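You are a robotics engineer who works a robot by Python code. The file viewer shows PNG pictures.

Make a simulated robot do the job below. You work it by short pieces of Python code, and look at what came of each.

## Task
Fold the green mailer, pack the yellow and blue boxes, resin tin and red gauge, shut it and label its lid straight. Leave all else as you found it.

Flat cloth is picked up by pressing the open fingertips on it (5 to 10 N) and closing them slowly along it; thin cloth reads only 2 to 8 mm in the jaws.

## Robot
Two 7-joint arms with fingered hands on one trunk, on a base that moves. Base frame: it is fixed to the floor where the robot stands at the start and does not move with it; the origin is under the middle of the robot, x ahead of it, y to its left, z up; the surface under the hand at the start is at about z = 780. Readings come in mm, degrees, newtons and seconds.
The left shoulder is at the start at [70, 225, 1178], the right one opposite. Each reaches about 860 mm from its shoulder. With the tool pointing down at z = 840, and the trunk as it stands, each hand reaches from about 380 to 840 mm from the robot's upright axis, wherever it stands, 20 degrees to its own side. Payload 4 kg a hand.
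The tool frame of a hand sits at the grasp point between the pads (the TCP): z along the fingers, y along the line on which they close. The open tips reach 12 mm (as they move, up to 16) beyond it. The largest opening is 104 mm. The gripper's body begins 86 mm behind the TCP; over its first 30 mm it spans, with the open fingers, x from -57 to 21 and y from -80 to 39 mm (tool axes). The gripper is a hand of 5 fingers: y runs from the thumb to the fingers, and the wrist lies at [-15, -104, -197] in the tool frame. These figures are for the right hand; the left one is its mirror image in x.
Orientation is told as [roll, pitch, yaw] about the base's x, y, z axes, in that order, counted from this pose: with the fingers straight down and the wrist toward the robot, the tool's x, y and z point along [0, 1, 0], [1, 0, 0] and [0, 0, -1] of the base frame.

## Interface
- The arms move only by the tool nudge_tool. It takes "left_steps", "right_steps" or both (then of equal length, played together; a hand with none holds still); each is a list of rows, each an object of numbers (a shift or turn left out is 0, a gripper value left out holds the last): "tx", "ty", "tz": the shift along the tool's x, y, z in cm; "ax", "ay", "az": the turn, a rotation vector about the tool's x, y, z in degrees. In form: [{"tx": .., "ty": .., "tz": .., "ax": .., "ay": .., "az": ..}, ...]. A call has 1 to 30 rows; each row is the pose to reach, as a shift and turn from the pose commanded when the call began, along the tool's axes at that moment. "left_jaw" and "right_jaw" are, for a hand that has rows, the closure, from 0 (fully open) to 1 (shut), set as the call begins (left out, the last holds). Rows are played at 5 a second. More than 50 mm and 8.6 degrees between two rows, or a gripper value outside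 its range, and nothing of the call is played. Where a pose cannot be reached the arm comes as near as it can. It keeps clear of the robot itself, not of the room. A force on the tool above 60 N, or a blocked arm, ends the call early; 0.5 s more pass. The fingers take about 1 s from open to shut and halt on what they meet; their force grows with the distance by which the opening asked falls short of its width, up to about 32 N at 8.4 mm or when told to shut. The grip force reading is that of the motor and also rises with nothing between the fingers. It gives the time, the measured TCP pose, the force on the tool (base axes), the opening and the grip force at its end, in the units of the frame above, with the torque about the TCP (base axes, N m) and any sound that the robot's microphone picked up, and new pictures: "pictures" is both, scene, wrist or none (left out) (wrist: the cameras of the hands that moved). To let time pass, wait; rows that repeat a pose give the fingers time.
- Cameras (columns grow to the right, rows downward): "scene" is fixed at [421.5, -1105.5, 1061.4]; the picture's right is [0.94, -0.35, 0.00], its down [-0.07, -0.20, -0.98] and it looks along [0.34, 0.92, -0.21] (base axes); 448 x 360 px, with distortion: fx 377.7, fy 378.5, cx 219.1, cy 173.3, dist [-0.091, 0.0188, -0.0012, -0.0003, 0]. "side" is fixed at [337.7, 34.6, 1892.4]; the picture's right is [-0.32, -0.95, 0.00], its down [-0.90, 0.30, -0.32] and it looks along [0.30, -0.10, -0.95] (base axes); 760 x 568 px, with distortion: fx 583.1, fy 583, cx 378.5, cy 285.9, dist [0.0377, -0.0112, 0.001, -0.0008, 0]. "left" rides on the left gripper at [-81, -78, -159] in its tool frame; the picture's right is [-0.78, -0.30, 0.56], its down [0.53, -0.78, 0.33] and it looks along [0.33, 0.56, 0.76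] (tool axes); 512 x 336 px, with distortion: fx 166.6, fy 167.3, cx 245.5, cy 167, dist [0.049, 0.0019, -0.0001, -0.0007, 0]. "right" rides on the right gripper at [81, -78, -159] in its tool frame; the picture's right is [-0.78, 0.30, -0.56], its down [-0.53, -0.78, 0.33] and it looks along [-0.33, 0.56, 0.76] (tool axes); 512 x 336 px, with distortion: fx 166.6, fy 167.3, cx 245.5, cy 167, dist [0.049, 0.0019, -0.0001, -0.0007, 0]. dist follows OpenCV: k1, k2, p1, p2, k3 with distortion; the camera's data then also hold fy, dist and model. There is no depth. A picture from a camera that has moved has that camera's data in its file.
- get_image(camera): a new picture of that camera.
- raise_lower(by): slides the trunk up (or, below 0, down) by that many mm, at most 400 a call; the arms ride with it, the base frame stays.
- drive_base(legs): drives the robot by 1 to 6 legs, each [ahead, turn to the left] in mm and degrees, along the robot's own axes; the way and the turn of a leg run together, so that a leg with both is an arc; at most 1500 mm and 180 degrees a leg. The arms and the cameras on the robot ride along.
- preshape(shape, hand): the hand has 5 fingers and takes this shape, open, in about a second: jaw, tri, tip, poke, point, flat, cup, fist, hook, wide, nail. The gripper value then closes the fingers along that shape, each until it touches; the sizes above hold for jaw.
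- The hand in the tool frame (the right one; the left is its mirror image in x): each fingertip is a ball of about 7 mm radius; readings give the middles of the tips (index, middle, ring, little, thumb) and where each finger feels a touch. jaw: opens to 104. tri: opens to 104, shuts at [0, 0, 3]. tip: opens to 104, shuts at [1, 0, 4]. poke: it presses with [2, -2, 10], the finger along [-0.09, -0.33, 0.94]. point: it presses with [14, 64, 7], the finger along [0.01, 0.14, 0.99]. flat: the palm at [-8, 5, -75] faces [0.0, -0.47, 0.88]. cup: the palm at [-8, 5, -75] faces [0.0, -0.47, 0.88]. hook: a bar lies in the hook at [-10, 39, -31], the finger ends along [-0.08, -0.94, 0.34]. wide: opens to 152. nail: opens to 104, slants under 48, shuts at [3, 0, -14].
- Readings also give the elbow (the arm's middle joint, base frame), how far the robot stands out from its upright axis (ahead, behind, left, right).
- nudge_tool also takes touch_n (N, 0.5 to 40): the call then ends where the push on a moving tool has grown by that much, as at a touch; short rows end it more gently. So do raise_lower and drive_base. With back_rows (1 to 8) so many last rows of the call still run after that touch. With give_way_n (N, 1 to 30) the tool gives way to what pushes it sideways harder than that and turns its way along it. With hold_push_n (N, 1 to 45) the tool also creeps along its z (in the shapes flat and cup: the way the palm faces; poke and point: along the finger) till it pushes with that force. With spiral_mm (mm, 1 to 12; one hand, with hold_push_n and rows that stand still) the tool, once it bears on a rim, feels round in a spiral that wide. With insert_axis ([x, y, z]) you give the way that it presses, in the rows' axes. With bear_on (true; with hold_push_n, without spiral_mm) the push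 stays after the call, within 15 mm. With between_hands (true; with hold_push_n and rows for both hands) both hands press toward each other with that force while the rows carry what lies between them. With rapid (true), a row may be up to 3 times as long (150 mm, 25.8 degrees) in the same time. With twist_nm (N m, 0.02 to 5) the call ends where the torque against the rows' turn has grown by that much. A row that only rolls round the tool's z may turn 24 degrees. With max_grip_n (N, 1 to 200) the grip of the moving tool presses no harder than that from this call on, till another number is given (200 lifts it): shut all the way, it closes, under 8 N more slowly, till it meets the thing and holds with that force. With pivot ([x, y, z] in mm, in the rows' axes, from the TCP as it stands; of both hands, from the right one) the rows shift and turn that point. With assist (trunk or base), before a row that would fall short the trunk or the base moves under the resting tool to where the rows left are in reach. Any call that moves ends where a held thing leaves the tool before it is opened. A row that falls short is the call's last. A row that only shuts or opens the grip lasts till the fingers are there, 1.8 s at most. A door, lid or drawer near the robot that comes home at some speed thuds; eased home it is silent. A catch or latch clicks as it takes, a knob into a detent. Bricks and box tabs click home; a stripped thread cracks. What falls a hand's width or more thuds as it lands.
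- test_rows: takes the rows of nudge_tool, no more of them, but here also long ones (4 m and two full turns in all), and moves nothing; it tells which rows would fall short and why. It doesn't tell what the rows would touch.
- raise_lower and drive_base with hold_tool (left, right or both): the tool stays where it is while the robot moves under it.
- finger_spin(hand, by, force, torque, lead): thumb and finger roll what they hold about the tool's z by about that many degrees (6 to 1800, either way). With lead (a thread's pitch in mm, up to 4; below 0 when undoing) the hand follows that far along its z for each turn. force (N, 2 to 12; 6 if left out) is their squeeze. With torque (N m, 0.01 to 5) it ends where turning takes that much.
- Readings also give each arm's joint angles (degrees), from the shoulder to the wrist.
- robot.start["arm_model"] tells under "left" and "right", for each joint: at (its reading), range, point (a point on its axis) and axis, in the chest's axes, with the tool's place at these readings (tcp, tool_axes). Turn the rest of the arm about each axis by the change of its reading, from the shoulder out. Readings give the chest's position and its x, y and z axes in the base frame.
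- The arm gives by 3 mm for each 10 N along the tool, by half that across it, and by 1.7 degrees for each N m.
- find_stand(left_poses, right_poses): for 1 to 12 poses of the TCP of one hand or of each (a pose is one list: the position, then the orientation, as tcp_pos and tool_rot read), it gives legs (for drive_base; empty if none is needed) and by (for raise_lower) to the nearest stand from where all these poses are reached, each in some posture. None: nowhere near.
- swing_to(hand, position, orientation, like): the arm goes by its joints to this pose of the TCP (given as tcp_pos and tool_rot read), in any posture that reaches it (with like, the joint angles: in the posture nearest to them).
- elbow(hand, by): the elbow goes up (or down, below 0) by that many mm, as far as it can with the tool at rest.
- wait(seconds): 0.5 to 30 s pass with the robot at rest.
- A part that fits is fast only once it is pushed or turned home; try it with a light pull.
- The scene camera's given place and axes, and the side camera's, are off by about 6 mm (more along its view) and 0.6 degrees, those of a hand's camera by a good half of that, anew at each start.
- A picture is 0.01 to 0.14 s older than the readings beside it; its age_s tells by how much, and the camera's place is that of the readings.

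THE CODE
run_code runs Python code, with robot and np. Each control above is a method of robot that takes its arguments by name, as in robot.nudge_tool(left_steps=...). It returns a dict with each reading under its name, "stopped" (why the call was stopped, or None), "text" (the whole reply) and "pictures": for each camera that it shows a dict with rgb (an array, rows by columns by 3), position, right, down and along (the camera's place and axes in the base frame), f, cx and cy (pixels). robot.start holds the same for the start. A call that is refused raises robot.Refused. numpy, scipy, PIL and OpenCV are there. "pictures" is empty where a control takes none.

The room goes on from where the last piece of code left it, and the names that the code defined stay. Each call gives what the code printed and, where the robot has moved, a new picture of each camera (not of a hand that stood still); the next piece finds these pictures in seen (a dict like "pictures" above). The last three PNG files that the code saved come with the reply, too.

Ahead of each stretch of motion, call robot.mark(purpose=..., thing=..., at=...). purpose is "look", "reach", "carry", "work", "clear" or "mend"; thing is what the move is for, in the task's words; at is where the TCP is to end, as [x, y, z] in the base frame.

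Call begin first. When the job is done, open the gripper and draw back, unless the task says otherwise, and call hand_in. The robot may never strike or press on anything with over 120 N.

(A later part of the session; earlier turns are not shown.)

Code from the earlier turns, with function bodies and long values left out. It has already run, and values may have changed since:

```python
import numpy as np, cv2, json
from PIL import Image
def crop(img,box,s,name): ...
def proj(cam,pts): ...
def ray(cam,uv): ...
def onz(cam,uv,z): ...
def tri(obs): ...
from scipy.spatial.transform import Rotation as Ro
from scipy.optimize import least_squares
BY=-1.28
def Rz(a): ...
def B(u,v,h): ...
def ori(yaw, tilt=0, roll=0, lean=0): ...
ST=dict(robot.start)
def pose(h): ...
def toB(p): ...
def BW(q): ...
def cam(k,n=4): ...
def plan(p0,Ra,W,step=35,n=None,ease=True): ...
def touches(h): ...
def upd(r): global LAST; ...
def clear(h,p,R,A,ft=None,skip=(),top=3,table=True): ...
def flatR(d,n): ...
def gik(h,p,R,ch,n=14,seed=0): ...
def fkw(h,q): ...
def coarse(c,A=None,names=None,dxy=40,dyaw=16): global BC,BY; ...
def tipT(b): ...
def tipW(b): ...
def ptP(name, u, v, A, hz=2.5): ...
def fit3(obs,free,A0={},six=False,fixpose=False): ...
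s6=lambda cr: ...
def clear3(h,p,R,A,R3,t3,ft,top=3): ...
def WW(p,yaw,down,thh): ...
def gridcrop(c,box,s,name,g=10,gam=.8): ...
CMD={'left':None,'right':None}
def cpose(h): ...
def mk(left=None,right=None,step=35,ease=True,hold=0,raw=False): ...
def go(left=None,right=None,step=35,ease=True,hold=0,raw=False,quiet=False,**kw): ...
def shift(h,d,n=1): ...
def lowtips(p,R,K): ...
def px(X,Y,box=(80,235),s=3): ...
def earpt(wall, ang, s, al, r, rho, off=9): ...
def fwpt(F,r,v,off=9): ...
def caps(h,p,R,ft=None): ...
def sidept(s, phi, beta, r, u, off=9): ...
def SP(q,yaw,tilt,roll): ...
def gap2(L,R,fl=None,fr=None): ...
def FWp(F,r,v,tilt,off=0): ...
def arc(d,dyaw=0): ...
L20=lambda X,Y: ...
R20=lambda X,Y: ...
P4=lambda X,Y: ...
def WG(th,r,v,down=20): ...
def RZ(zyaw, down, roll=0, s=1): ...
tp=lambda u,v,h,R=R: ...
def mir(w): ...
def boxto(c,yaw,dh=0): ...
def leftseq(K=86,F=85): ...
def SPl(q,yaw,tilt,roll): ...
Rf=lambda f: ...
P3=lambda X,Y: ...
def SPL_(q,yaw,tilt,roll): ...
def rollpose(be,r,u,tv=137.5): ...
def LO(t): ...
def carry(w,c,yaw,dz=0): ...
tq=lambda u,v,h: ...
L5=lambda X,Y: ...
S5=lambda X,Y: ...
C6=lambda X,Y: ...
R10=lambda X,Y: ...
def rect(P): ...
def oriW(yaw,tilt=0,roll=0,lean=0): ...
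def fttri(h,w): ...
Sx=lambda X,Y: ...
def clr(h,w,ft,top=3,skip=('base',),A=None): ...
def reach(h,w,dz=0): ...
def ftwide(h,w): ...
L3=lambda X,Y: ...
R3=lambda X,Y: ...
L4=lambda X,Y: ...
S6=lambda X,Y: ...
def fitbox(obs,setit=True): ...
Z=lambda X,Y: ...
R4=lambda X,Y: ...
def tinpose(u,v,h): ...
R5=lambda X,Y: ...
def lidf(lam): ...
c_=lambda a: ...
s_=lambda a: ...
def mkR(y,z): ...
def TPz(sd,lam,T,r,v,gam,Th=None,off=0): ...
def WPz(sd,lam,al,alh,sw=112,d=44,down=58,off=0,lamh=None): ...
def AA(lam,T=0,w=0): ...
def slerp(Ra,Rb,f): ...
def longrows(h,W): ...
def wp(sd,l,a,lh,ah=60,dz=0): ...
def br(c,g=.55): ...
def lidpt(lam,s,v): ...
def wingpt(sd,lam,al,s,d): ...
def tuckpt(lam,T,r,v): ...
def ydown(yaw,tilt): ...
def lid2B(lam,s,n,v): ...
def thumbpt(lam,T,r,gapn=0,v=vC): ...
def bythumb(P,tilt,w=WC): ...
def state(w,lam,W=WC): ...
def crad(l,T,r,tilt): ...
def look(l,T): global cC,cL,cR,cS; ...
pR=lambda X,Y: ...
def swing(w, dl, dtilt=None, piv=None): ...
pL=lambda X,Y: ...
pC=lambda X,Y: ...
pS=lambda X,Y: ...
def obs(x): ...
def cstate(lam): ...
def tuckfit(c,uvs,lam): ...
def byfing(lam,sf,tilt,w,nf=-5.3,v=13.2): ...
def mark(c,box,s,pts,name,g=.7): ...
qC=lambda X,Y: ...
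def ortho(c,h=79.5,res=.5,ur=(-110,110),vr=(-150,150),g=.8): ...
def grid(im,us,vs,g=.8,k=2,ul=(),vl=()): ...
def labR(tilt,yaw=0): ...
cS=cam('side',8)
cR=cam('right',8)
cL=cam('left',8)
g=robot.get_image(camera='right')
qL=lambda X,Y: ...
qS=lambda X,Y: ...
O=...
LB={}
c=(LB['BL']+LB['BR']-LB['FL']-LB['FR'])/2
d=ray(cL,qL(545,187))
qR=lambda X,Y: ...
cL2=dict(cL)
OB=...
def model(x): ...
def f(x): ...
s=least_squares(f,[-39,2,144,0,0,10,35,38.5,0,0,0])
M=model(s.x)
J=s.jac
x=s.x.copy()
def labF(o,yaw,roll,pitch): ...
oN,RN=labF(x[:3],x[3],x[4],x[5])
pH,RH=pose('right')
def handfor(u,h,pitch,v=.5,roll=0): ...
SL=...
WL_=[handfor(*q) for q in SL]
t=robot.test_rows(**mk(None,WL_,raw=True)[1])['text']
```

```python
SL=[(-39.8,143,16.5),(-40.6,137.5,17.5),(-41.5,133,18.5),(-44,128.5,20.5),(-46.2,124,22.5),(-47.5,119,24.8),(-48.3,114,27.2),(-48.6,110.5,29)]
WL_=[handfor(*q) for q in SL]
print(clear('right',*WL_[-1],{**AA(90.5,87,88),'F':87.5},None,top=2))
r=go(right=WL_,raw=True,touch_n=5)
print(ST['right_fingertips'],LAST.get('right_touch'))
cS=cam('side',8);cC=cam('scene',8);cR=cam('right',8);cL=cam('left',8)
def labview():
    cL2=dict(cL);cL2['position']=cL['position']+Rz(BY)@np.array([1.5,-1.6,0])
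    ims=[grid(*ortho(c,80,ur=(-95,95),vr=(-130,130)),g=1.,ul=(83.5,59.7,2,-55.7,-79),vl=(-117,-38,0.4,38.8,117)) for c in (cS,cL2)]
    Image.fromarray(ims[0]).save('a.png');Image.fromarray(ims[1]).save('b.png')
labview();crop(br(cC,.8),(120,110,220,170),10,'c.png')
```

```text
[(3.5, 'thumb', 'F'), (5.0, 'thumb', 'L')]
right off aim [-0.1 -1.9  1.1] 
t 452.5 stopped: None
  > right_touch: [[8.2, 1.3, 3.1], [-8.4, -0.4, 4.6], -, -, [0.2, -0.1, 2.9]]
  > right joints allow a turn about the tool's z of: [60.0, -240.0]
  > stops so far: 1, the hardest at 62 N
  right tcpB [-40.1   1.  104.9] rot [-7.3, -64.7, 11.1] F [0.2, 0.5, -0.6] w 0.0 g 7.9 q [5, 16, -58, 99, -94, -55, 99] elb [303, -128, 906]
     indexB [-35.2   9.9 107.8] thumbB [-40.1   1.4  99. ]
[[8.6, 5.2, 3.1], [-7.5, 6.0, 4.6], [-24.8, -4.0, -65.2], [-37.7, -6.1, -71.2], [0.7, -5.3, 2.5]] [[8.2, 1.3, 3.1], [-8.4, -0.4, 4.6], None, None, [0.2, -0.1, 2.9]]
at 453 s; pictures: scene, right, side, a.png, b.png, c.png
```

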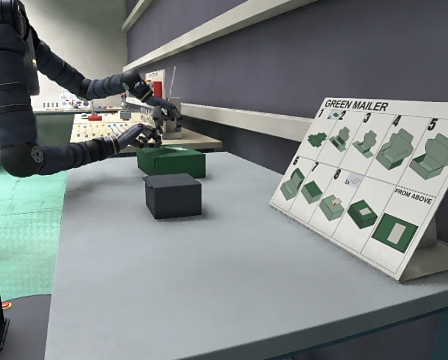

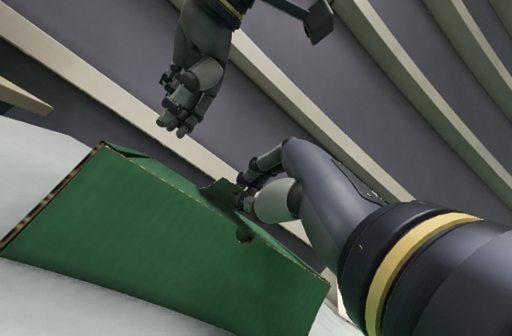

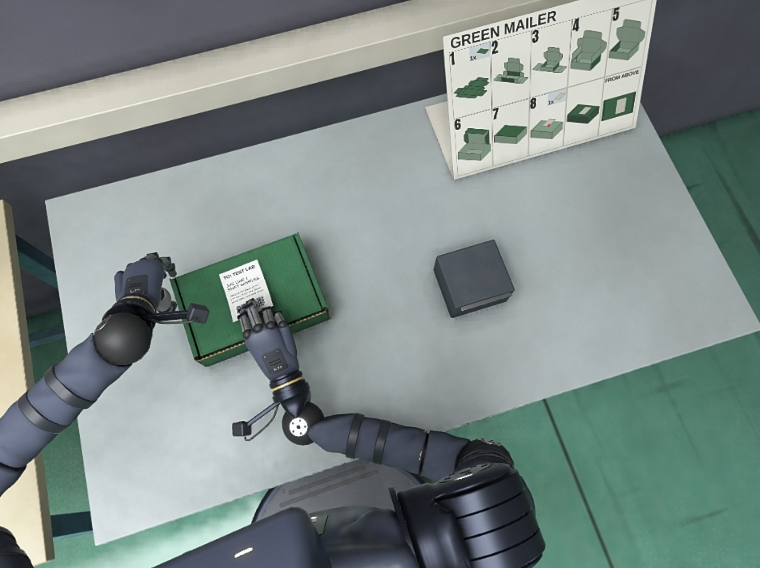

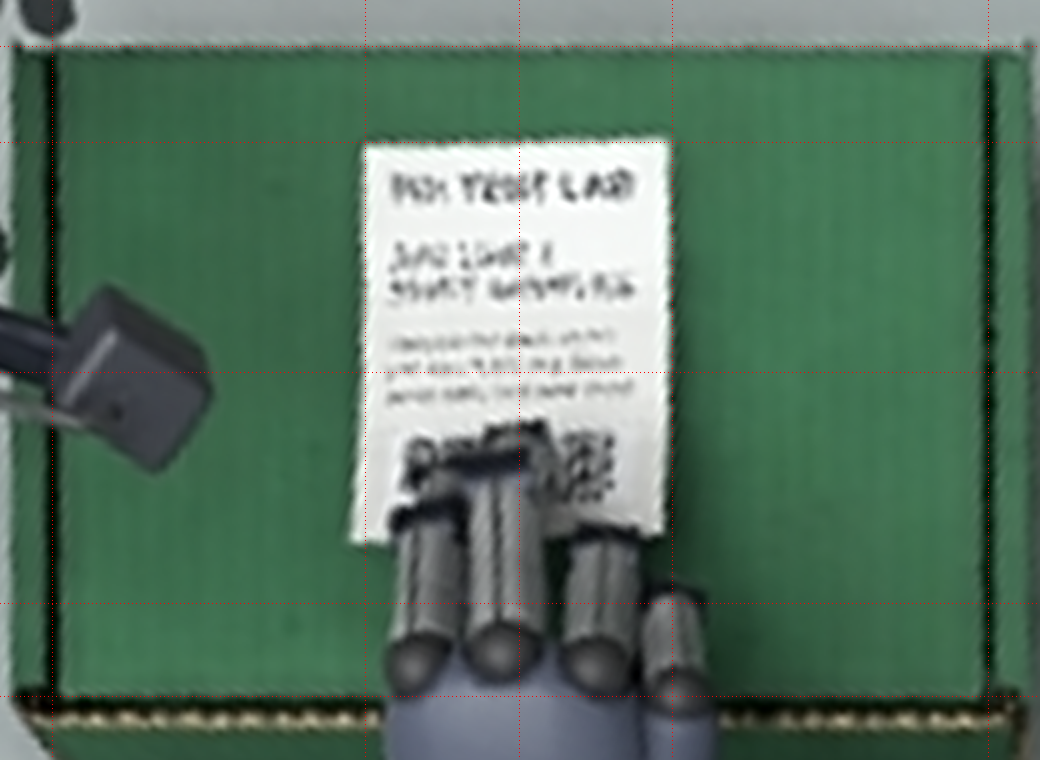

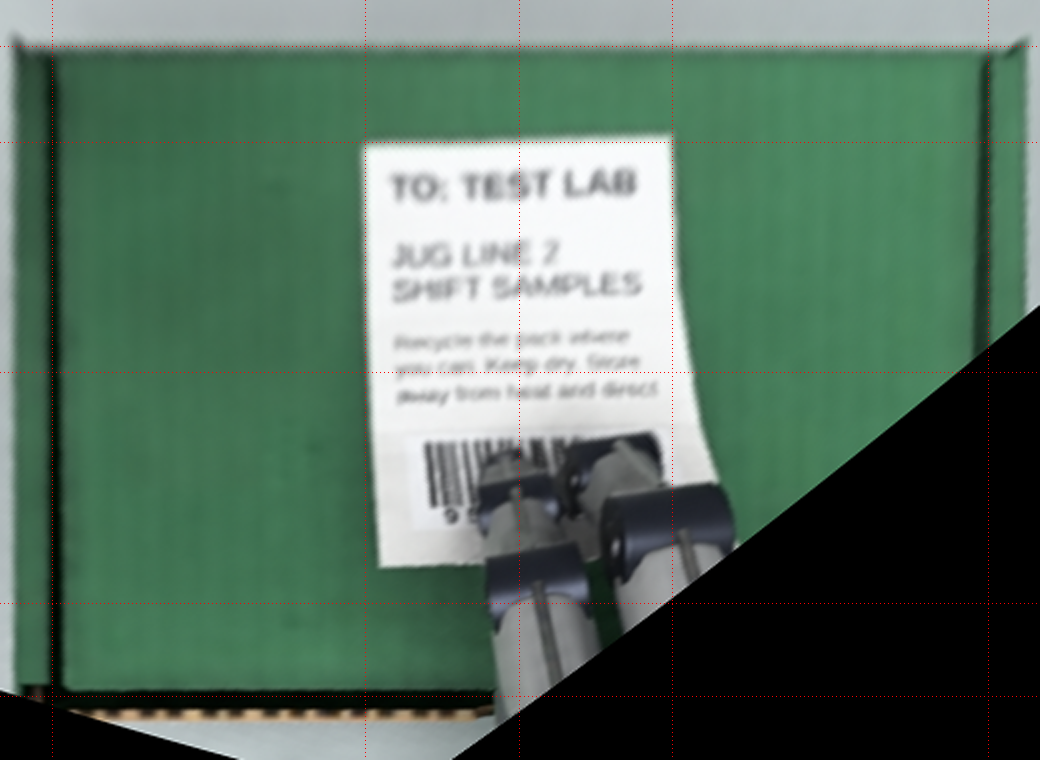

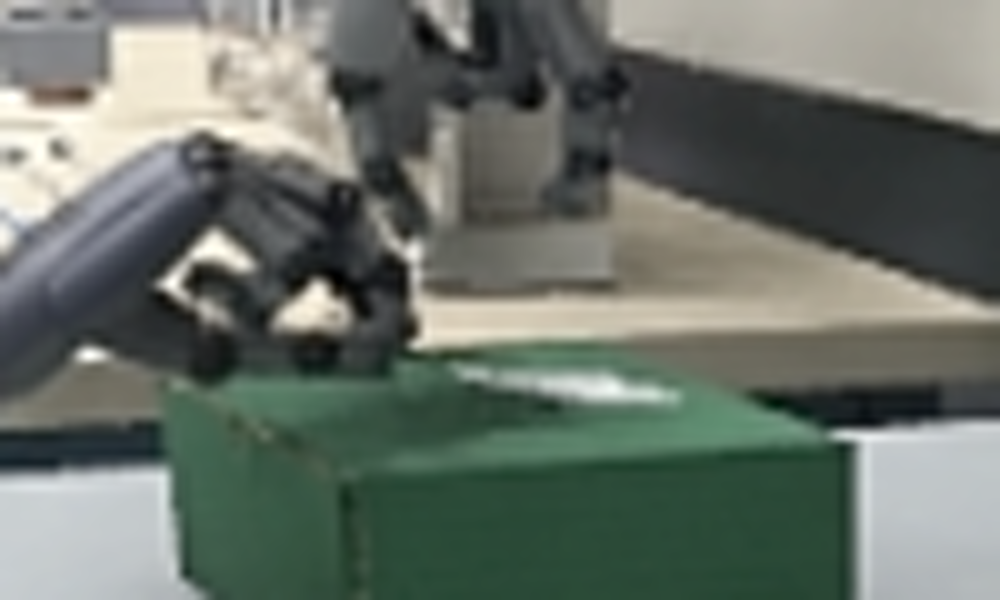

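```python
def edge(im,us,vs,axis,fix_,rng,chn=0):
    # sub-pixel place of the steepest step in the red channel
    if axis=='u':
        j=np.argmin(abs(vs-fix_));m=(us>rng[0])&(us<rng[1]);pr=im[:,j-3:j+4,chn].mean(1)[m];x=us[m]
    else:
        i=np.argmin(abs(us-fix_));m=(vs>rng[0])&(vs<rng[1]);pr=im[i-3:i+4,:,chn].mean(0)[m];x=vs[m]
    d=np.abs(np.gradient(pr));w=np.maximum(d-.5*d.max(),0);return (w*x).sum()/w.sum()
def lines(c,ufar=(55,66),ur=np.arange(24,56,4),near=None):
    im,us,vs=ortho(c,80,.25,(-95,95),(-130,130));o={}
    vv=np.arange(-32,33,4);a=np.polyfit(vv,[edge(im,us,vs,'u',v,ufar) for v in vv],1);o['far']=(a[1],-np.degrees(a[0]))
    vv=np.arange(-100,101,8);a=np.polyfit(vv,[edge(im,us,vs,'u',v,(77,90)) for v in vv],1);o['back']=(a[1],-np.degrees(a[0]))
    for n,rg in(('L',(35,45)),('R',(-46,-34))):
        a=np.polyfit(ur-ur.mean(),[edge(im,us,vs,'v',u,rg) for u in ur],1);o[n]=(a[1],np.degrees(a[0]))
    if near:
        vv=np.arange(-32,33,4);a=np.polyfit(vv,[edge(im,us,vs,'u',v,near) for v in vv],1);o['near']=(a[1],-np.degrees(a[0]))
    return {k:np.round(v,2).tolist() for k,v in o.items()}
cL2=dict(cL);cL2['position']=cL['position']+Rz(BY)@np.array([1.5,-1.6,0])
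print(lines(cS));print(lines(cL2));print(toB(cS['position']).round(),toB(cL2['position']).round())
def o2uv(c,X,Y): return proj(c,BW(np.array([[95-((Y+.5)/2-.5)*.5,130-((X+.5)/2-.5)*.5,80]])))[0]
for k,a,b in(('BL',(363,143),(362,141)),('BR',(671,136),(671,133)),('FL',(350,544),(380,568))):
    q,e=tri([(cS,o2uv(cS,*a)),(cL2,o2uv(cL2,*b))]);print(k,toB(q).round(1),np.round(e,1))
```

```text
{'far': [59.5, 1.6], 'back': [83.42, -0.12], 'L': [39.26, 0.63], 'R': [-36.99, 0.69]}
{'far': [60.13, 1.7], 'back': [83.3, -0.05], 'L': [39.01, 1.26], 'R': [-38.64, 2.6]}
[-398. -106. 1116.] [-71.  56. 277.]
BL [59.4 39.5 80.4] [0.1 0.2]
BR [ 61.3 -37.5  80.3] [0.2 0.3]
FL [-50.6  38.3 108.6] [0.1 0.4]
at 453 s; pictures: none, as the robot has not moved
```

```python
p,R=pose('right');CMD['right']=None;CMD['left']=None
c=B(31,0.4,80);Qz=Rz(-1.3);wR=(c+Qz@(p-c),Qz@R)
Rp=ori(-12,6);hov2=(B(42,1,104),Rp)
pl,Rl=pose('left')
WLp=[(B(41,55,126),slerp(Rl,Rp,.6)),(B(42,10,112),Rp),hov2]
PLl=plan(pl,Rl,WLp,28);n=len(PLl)
PRr=[(p+(wR[0]-p)*min(1,(i+1)/3),slerp(R,wR[1],min(1,(i+1)/3))) for i in range(n)]
print(n,min(gap2(a,b,fttri('left',0),None) for a,b in zip(PLl,PRr)),gap2((B(42,1,91),Rp),wR,fttri('left',0),None))
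t=robot.test_rows(**mk(PLl,PRr,raw=True)[1])['text'];print(t)
if t.startswith('every row'):
    robot.mark(purpose='reach',thing='label (press its far end)',at=B(42,1,92).round().tolist())
    r=go(left=PLl,right=PRr,raw=True,left_jaw=.97)
    cS=cam('side',8);cC=cam('scene',8);cR=cam('right',8);cL=cam('left',8)
    labview();crop(br(cC,.8),(120,110,220,170),10,'c.png')
```

```text
6 (22.7, 'thumb0', 'f1b') (18.9, 'thumb0', 'f1b')
every row is in reach
left fingertips at the last pose, as now bent (base frame): [[798.0, 156.0, 882.0], [800.0, 173.0, 883.0], [762.0, 195.0, 939.0], [761.0, 206.0, 944.0], [743.0, 173.0, 878.0]]
right fingertips at the last pose, as now bent (base frame): [[693.0, 175.0, 888.0], [695.0, 158.0, 888.0], [629.0, 139.0, 909.0], [624.0, 127.0, 911.0], [689.0, 166.0, 878.0]]
left off aim [ 0.3 -0.3  0.2] 
right off aim [ 0.3  0.5 -0.4] 
t 454.2 stopped: None
  > right_touch: [[8.8, 0.9, 3.2], [-8.2, -0.4, 3.9], -, -, [-0.4, -0.6, 3.4]]
  > left joints allow a turn about the tool's z of: [150.0, -130.0]
  > right joints allow a turn about the tool's z of: [60.0, -250.0]
  > stops so far: 1, the hardest at 62 N
  left tcpB [ 42.3   0.6 104.2] rot [0.5, -5.8, -8.0] F [0.1, -0.4, 1.0] w 7.2 g 8.9 q [53, 18, -72, 95, 18, -77, 63] elb [524, 483, 1039]
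     indexB [ 46.5  -8.8 101.5] thumbB [ 35.    0.8 101.6]
  right tcpB [-39.8   3.1 104.5] rot [-7.0, -64.8, 9.6] F [0.1, -0.4, 0.6] w 0.0 g 7.7 q [4, 15, -58, 98, -94, -56, 98] elb [300, -120, 905]
     indexB [-34.7  11.8 107.4] thumbB [-39.8   3.5  98.6]
at 454 s; pictures: scene, left, side, a.png, b.png, c.png
```

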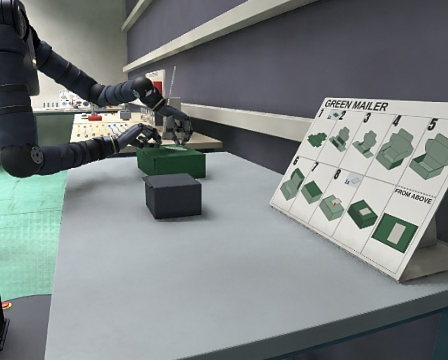

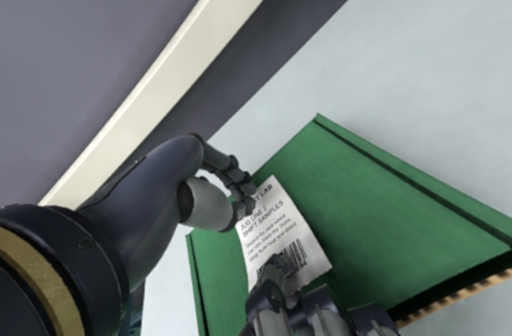

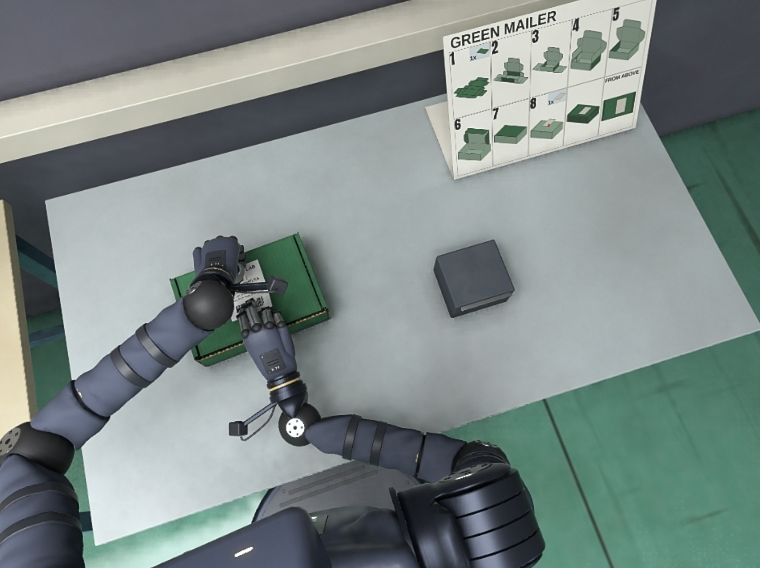

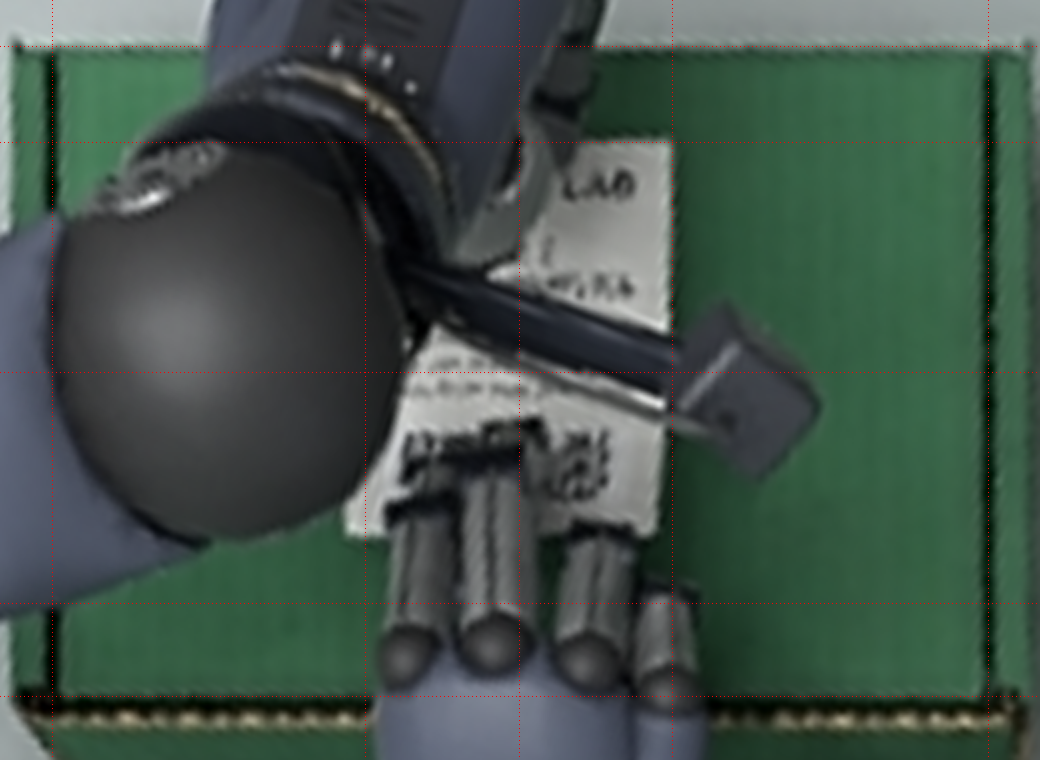

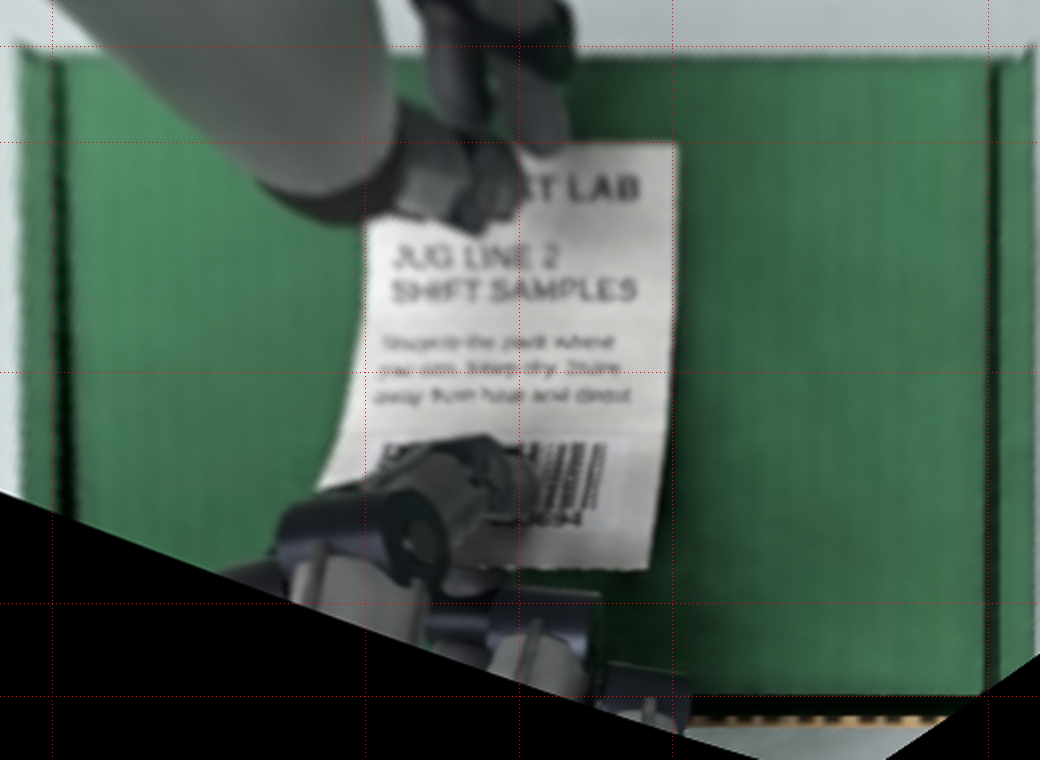

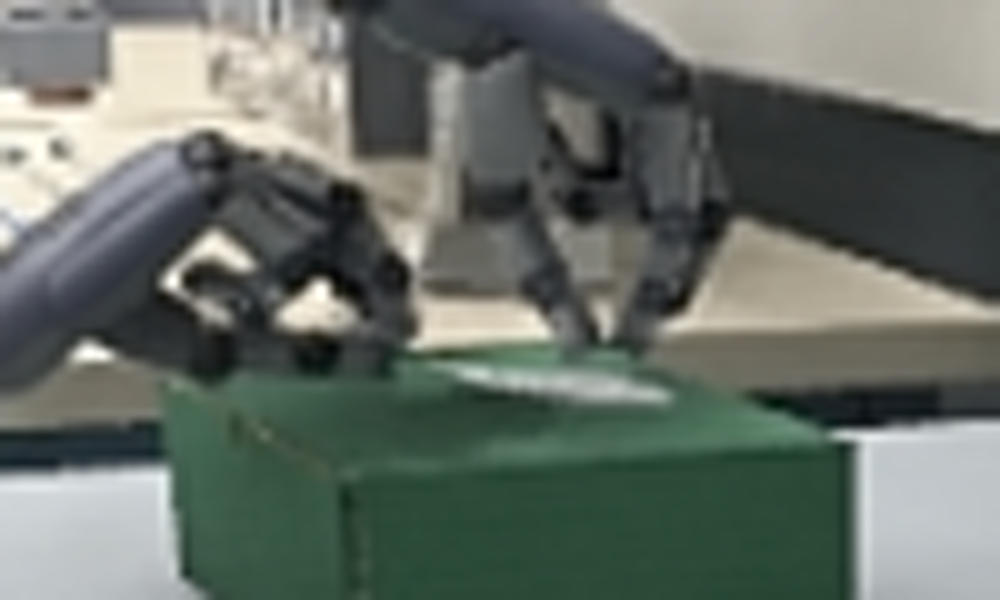

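```python
robot.mark(purpose='work',thing='label (press it onto the lid)',at=B(42,1,90).round().tolist())
CMD['left']=None;pl,Rl=pose('left')
Wd=[(pl-[0,0,5],Rl)]+[(pl-[0,0,10],Rl)]*6
r=go(left=Wd,raw=True,hold_push_n=7,bear_on=True)
print(touches('left'),touches('right'),ST['right_force'])
cS=cam('side',6);cC=cam('scene',6);cL=cam('left',6)
labview();crop(br(cC,.8),(120,110,220,170),10,'c.png')
```

```text
left off aim [ 0.   0.  -1.7] 
t 456.0 stopped: None
  > left_touch: [-, -, -, -, [-3.7, -11.1, 11.8]]
  > right_touch: [[10.0, 1.3, 3.0], [-8.1, 0.5, 5.0], -, -, [0.5, -0.8, 2.8]]
  > left joints allow a turn about the tool's z of: [150.0, -80.0]
  > stops so far: 1, the hardest at 62 N
  left tcpB [42.3  0.6 92.5] rot [0.4, -6.0, -8.1] F [0.6, 0.2, 5.4] w 4.1 g 0.1 q [52, 18, -72, 94, 17, -75, 63] elb [520, 482, 1036]
     indexB [48.6 -8.8 89.6] thumbB [33.8  2.6 88.2]
[(4, [32.0, -0.9, 79.6])] [(0, [-36.7, 13.0, 104.0]), (1, [-35.3, -5.2, 103.4]), (4, [-37.8, 3.4, 102.7])] [0.8, -0.8, 0.3]
at 456 s; pictures: scene, left, side, a.png, b.png, c.png
```

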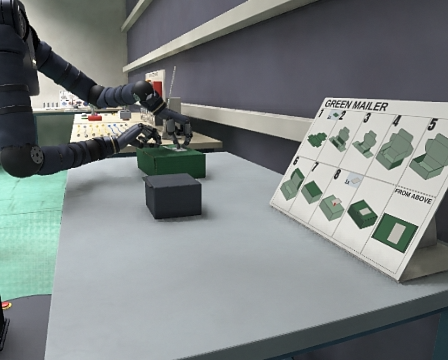

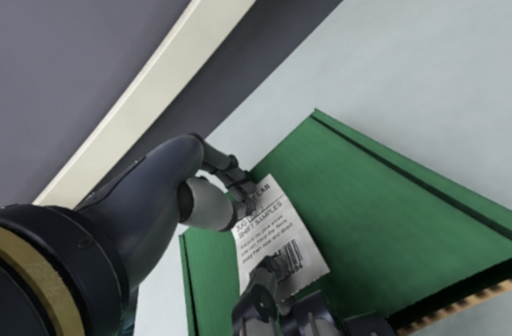

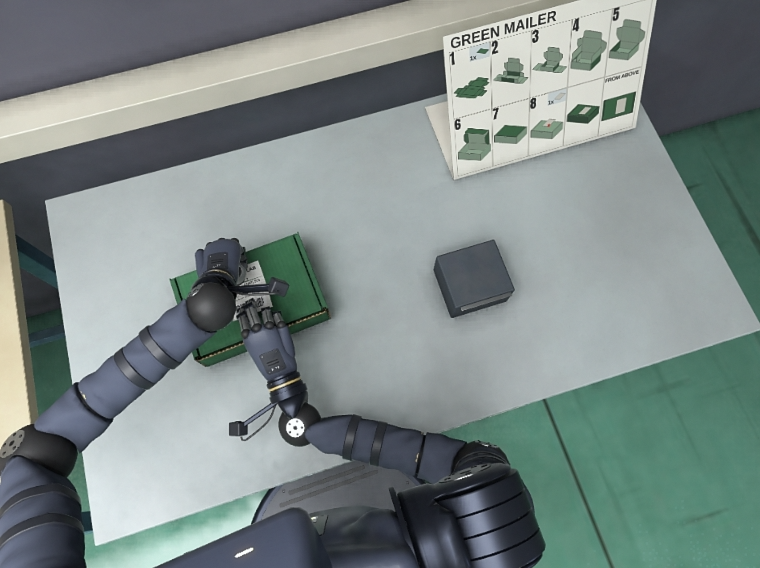

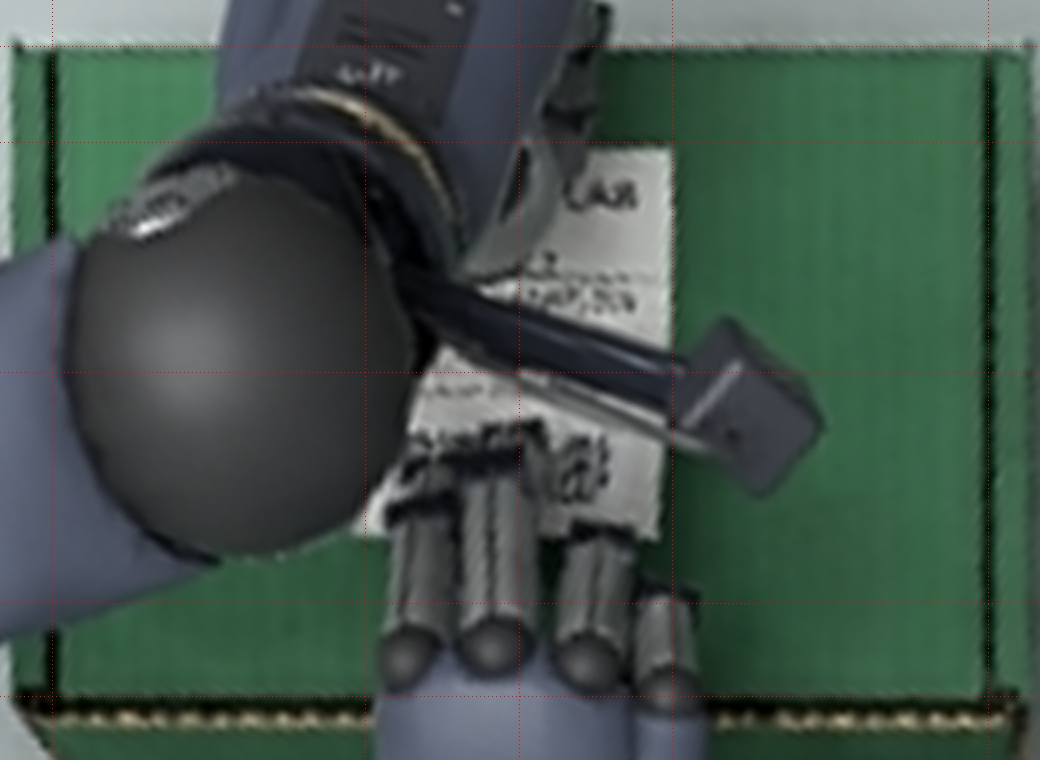

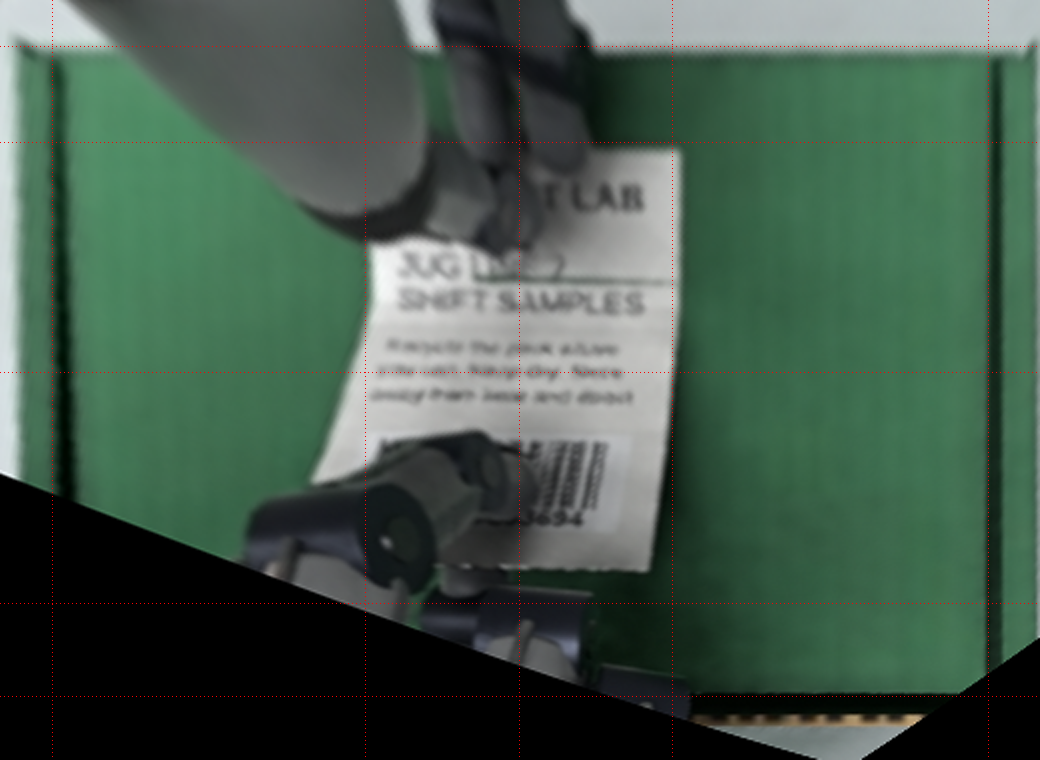

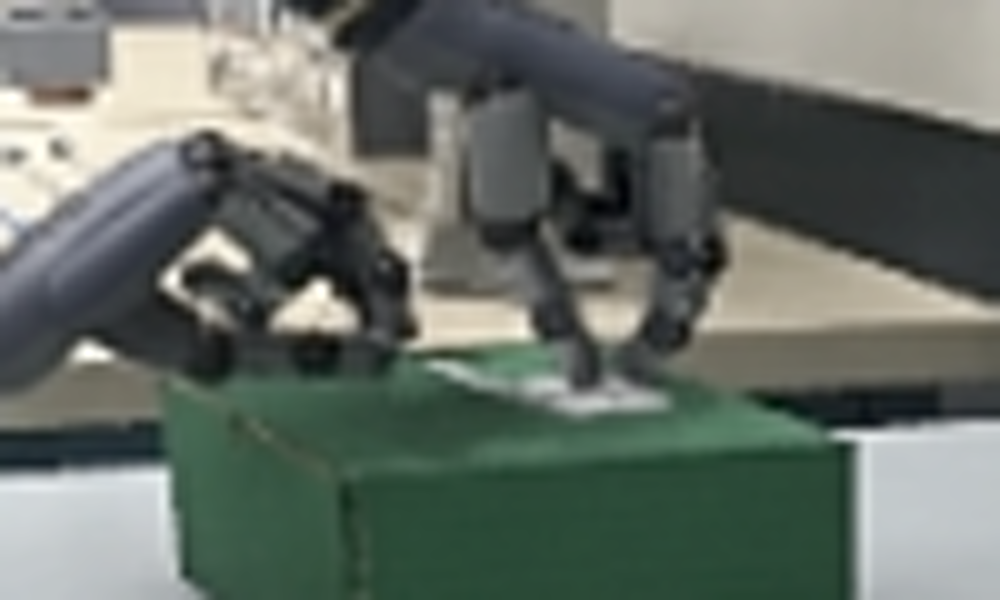

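```python
p,R=pose('right');CMD['right']=None
Uv=Rz(BY)@np.array([1.,0,0])
Wr=[(p+Uv*du+[0,0,dz],R) for du,dz in((0,2),(0,4),(-3,5),(-12,5),(-26,6),(-42,9),(-54,14))]
print([clear('right',*w,{**AA(90.5,87,88),'F':87.5},fttri('right',13),top=1)[0] for w in Wr])
t=robot.test_rows(**mk(None,Wr,raw=True)[1])['text'];print(t)
if t.startswith('every row'):
    robot.mark(purpose='clear',thing='label',at=Wr[-1][0].round().tolist())
    r=go(right=Wr,raw=True,right_jaw=.875)
    print(touches('left'),touches('right'),ST['left_force'])
    cS=cam('side',6);cC=cam('scene',6);cL=cam('left',6)
    labview();crop(br(cC,.8),(120,110,220,170),10,'c.png')
```

```text
[(3.8, 'thumb', 'L'), (5.8, 'thumb', 'L'), (6.9, 'thumb', 'L'), (6.9, 'thumb', 'L'), (8.0, 'thumb', 'F'), (10.9, 'thumb', 'F'), (19.3, 'thumb', 'F')]
every row is in reach
right fingertips at the last pose, as now bent (base frame): [[639.0, 172.0, 902.0], [641.0, 155.0, 901.0], [575.0, 136.0, 923.0], [570.0, 124.0, 925.0], [635.0, 163.0, 892.0]]
right off aim [-1.2 -1.4 -1.5] 
t 457.9 stopped: None
  > left_touch: [-, -, -, -, [-2.7, -11.2, 10.8]]
  > right_touch: [-, -, -, -, [-0.8, -6.2, 1.9]]
  > right joints allow a turn about the tool's z of: [70.0, -260.0]
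  > stops so far: 1, the hardest at 62 N
  right tcpB [-95.3   1.7 117.1] rot [-7.3, -64.9, 9.8] F [0.4, -0.3, -0.2] w 14.2 g 0.0 q [-2, 18, -60, 107, -97, -59, 94] elb [262, -137, 907]
     indexB [-87.1  11.2 127.3] thumbB [-99.    0.9 104.3]
[(4, [31.8, -2.3, 78.8])] [(4, [-96.2, 0.5, 110.7])] [-2.4, 0.8, 3.7]
at 458 s; pictures: scene, right, side, a.png, b.png, c.png
```

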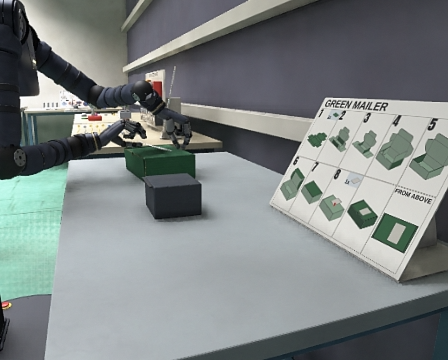

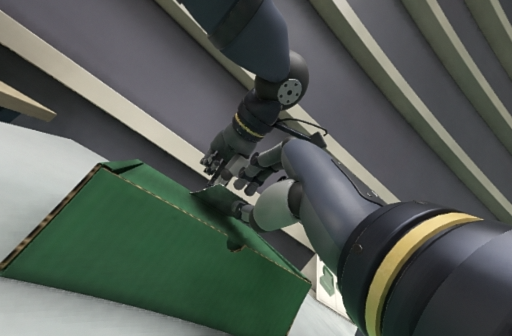

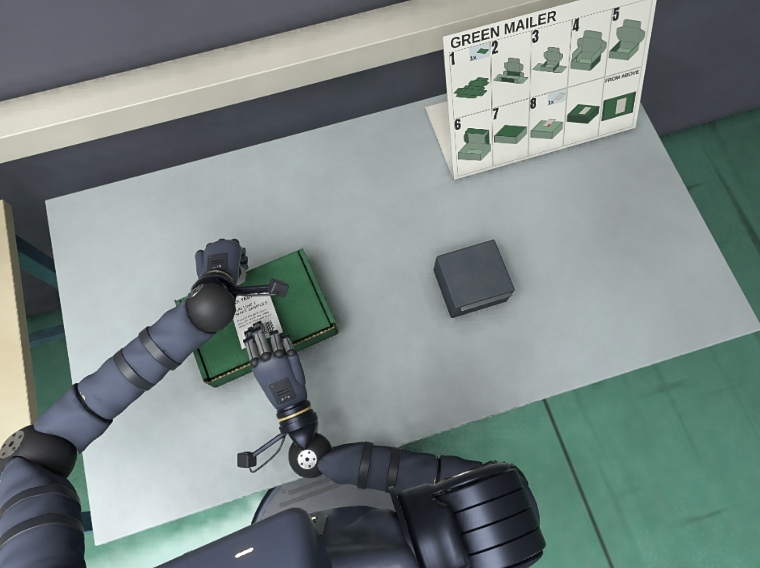

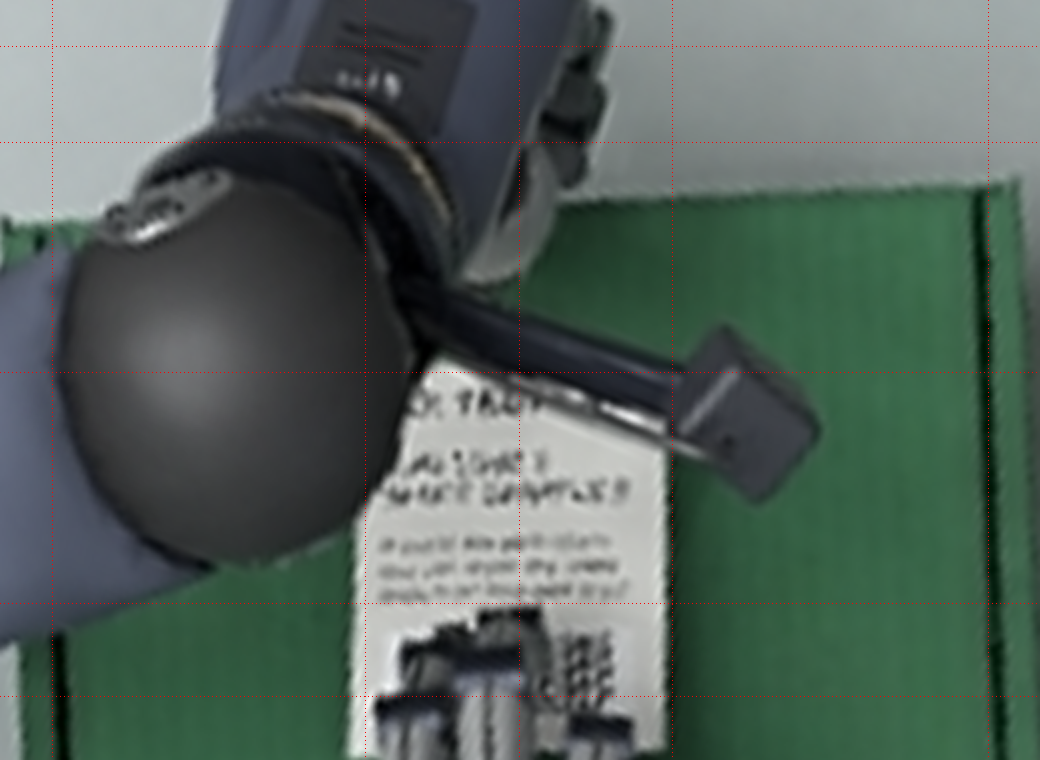

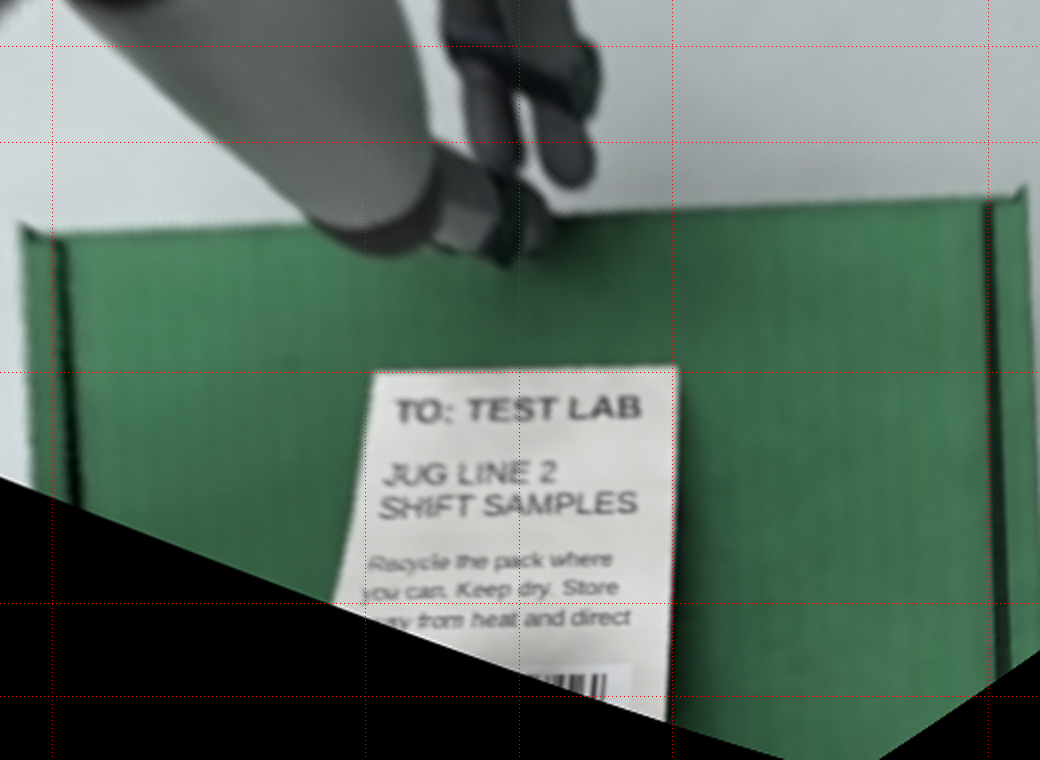

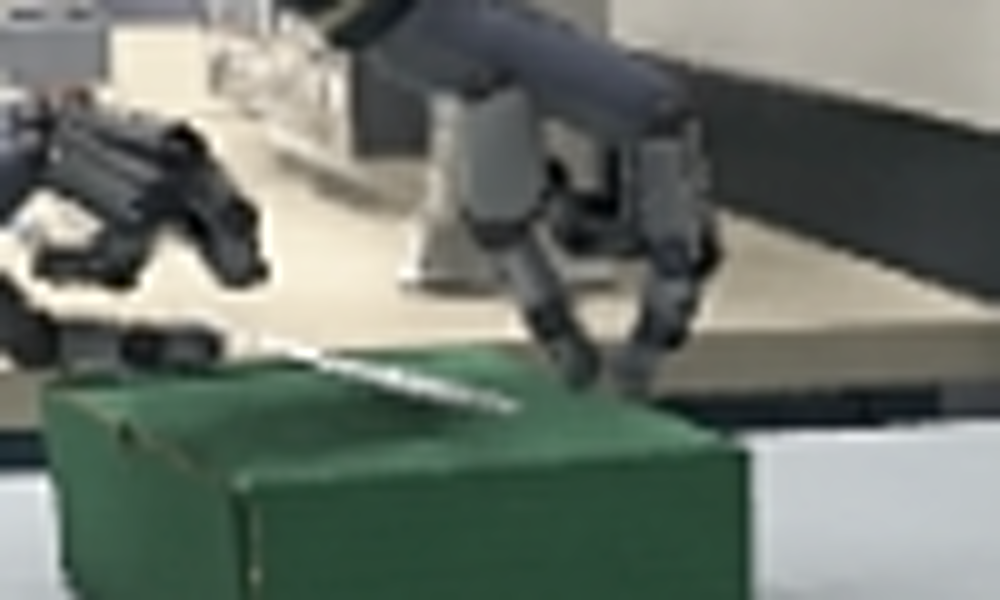

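```python
print(LAST['text'])
cR=cam('right',8);cS=cam('side',8);cL=cam('left',8);cC=cam('scene',8)
crop(br(cR,.55),(175,160,285,250),9,'a.png');crop(br(cL,.8),(200,160,380,336),5,'b.png');crop(br(cS,.9),(170,235,350,395),5,'c.png')
```

```text
t: 457.9
left_tcp_pos: [771.0, 166.8, 870.7]
left_tool_rot: [0.1, -5.9, -8.2]
left_force: [-2.4, 0.8, 3.7]
left_still pressing with: 7
left_wrist_torque: [-0.02, 0.06, 0.02]
left_grip_width: 4.8
left_grasp_force: 0.0
left_shape: tri
left_fingertips: [[-8.0, 7.7, 3.7], [9.1, 8.7, 4.3], [25.3, -7.4, -55.3], [35.9, -8.0, -61.8], [0.6, -7.0, 1.8]]
left_touch: [-, -, -, -, [-2.7, -11.2, 10.8]]
left_joint angles: [52.0, 18.2, -71.6, 94.4, 16.8, -75.1, 63.0]
left_elbow: [515.3, 482.4, 1035.7]
right_tcp_pos: [633.6, 161.6, 897.1]
right_tool_rot: [-7.3, -64.9, 9.8]
right_force: [0.4, -0.3, -0.2]
right_wrist_torque: [0.0, 0.0, 0.01]
right_grip_width: 14.2
right_grasp_force: 0.0
right_shape: tri
right_fingertips: [[9.0, 13.1, 2.9], [-8.1, 14.0, 4.2], [-25.1, -7.3, -55.1], [-37.8, -9.2, -62.3], [-0.1, -13.2, 2.0]]
right_touch: [-, -, -, -, [-0.8, -6.2, 1.9]]
right_joint angles: [-2.0, 17.8, -60.3, 106.7, -97.0, -58.6, 94.1]
right_elbow: [262.3, -136.9, 907.1]
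right joints allow a turn about the tool's z of: [70.0, -260.0]
trunk travel left (down, up): [-722.0, 218.0]
robot x, y, heading: [195.4, 170.7, 0.2]
stands out: [625.0, 270.0, 379.0, 379.0]
chest position: [194.1, 171.5, 1226.8]
chest axes: [[1.0, 0.0005, 0.0001], [-0.0005, 1.0, 0.0], [-0.0001, 0.0, 1.0]]
stops so far: 1, the hardest at 62 N
at 458 s; pictures: a.png, b.png, c.png
```

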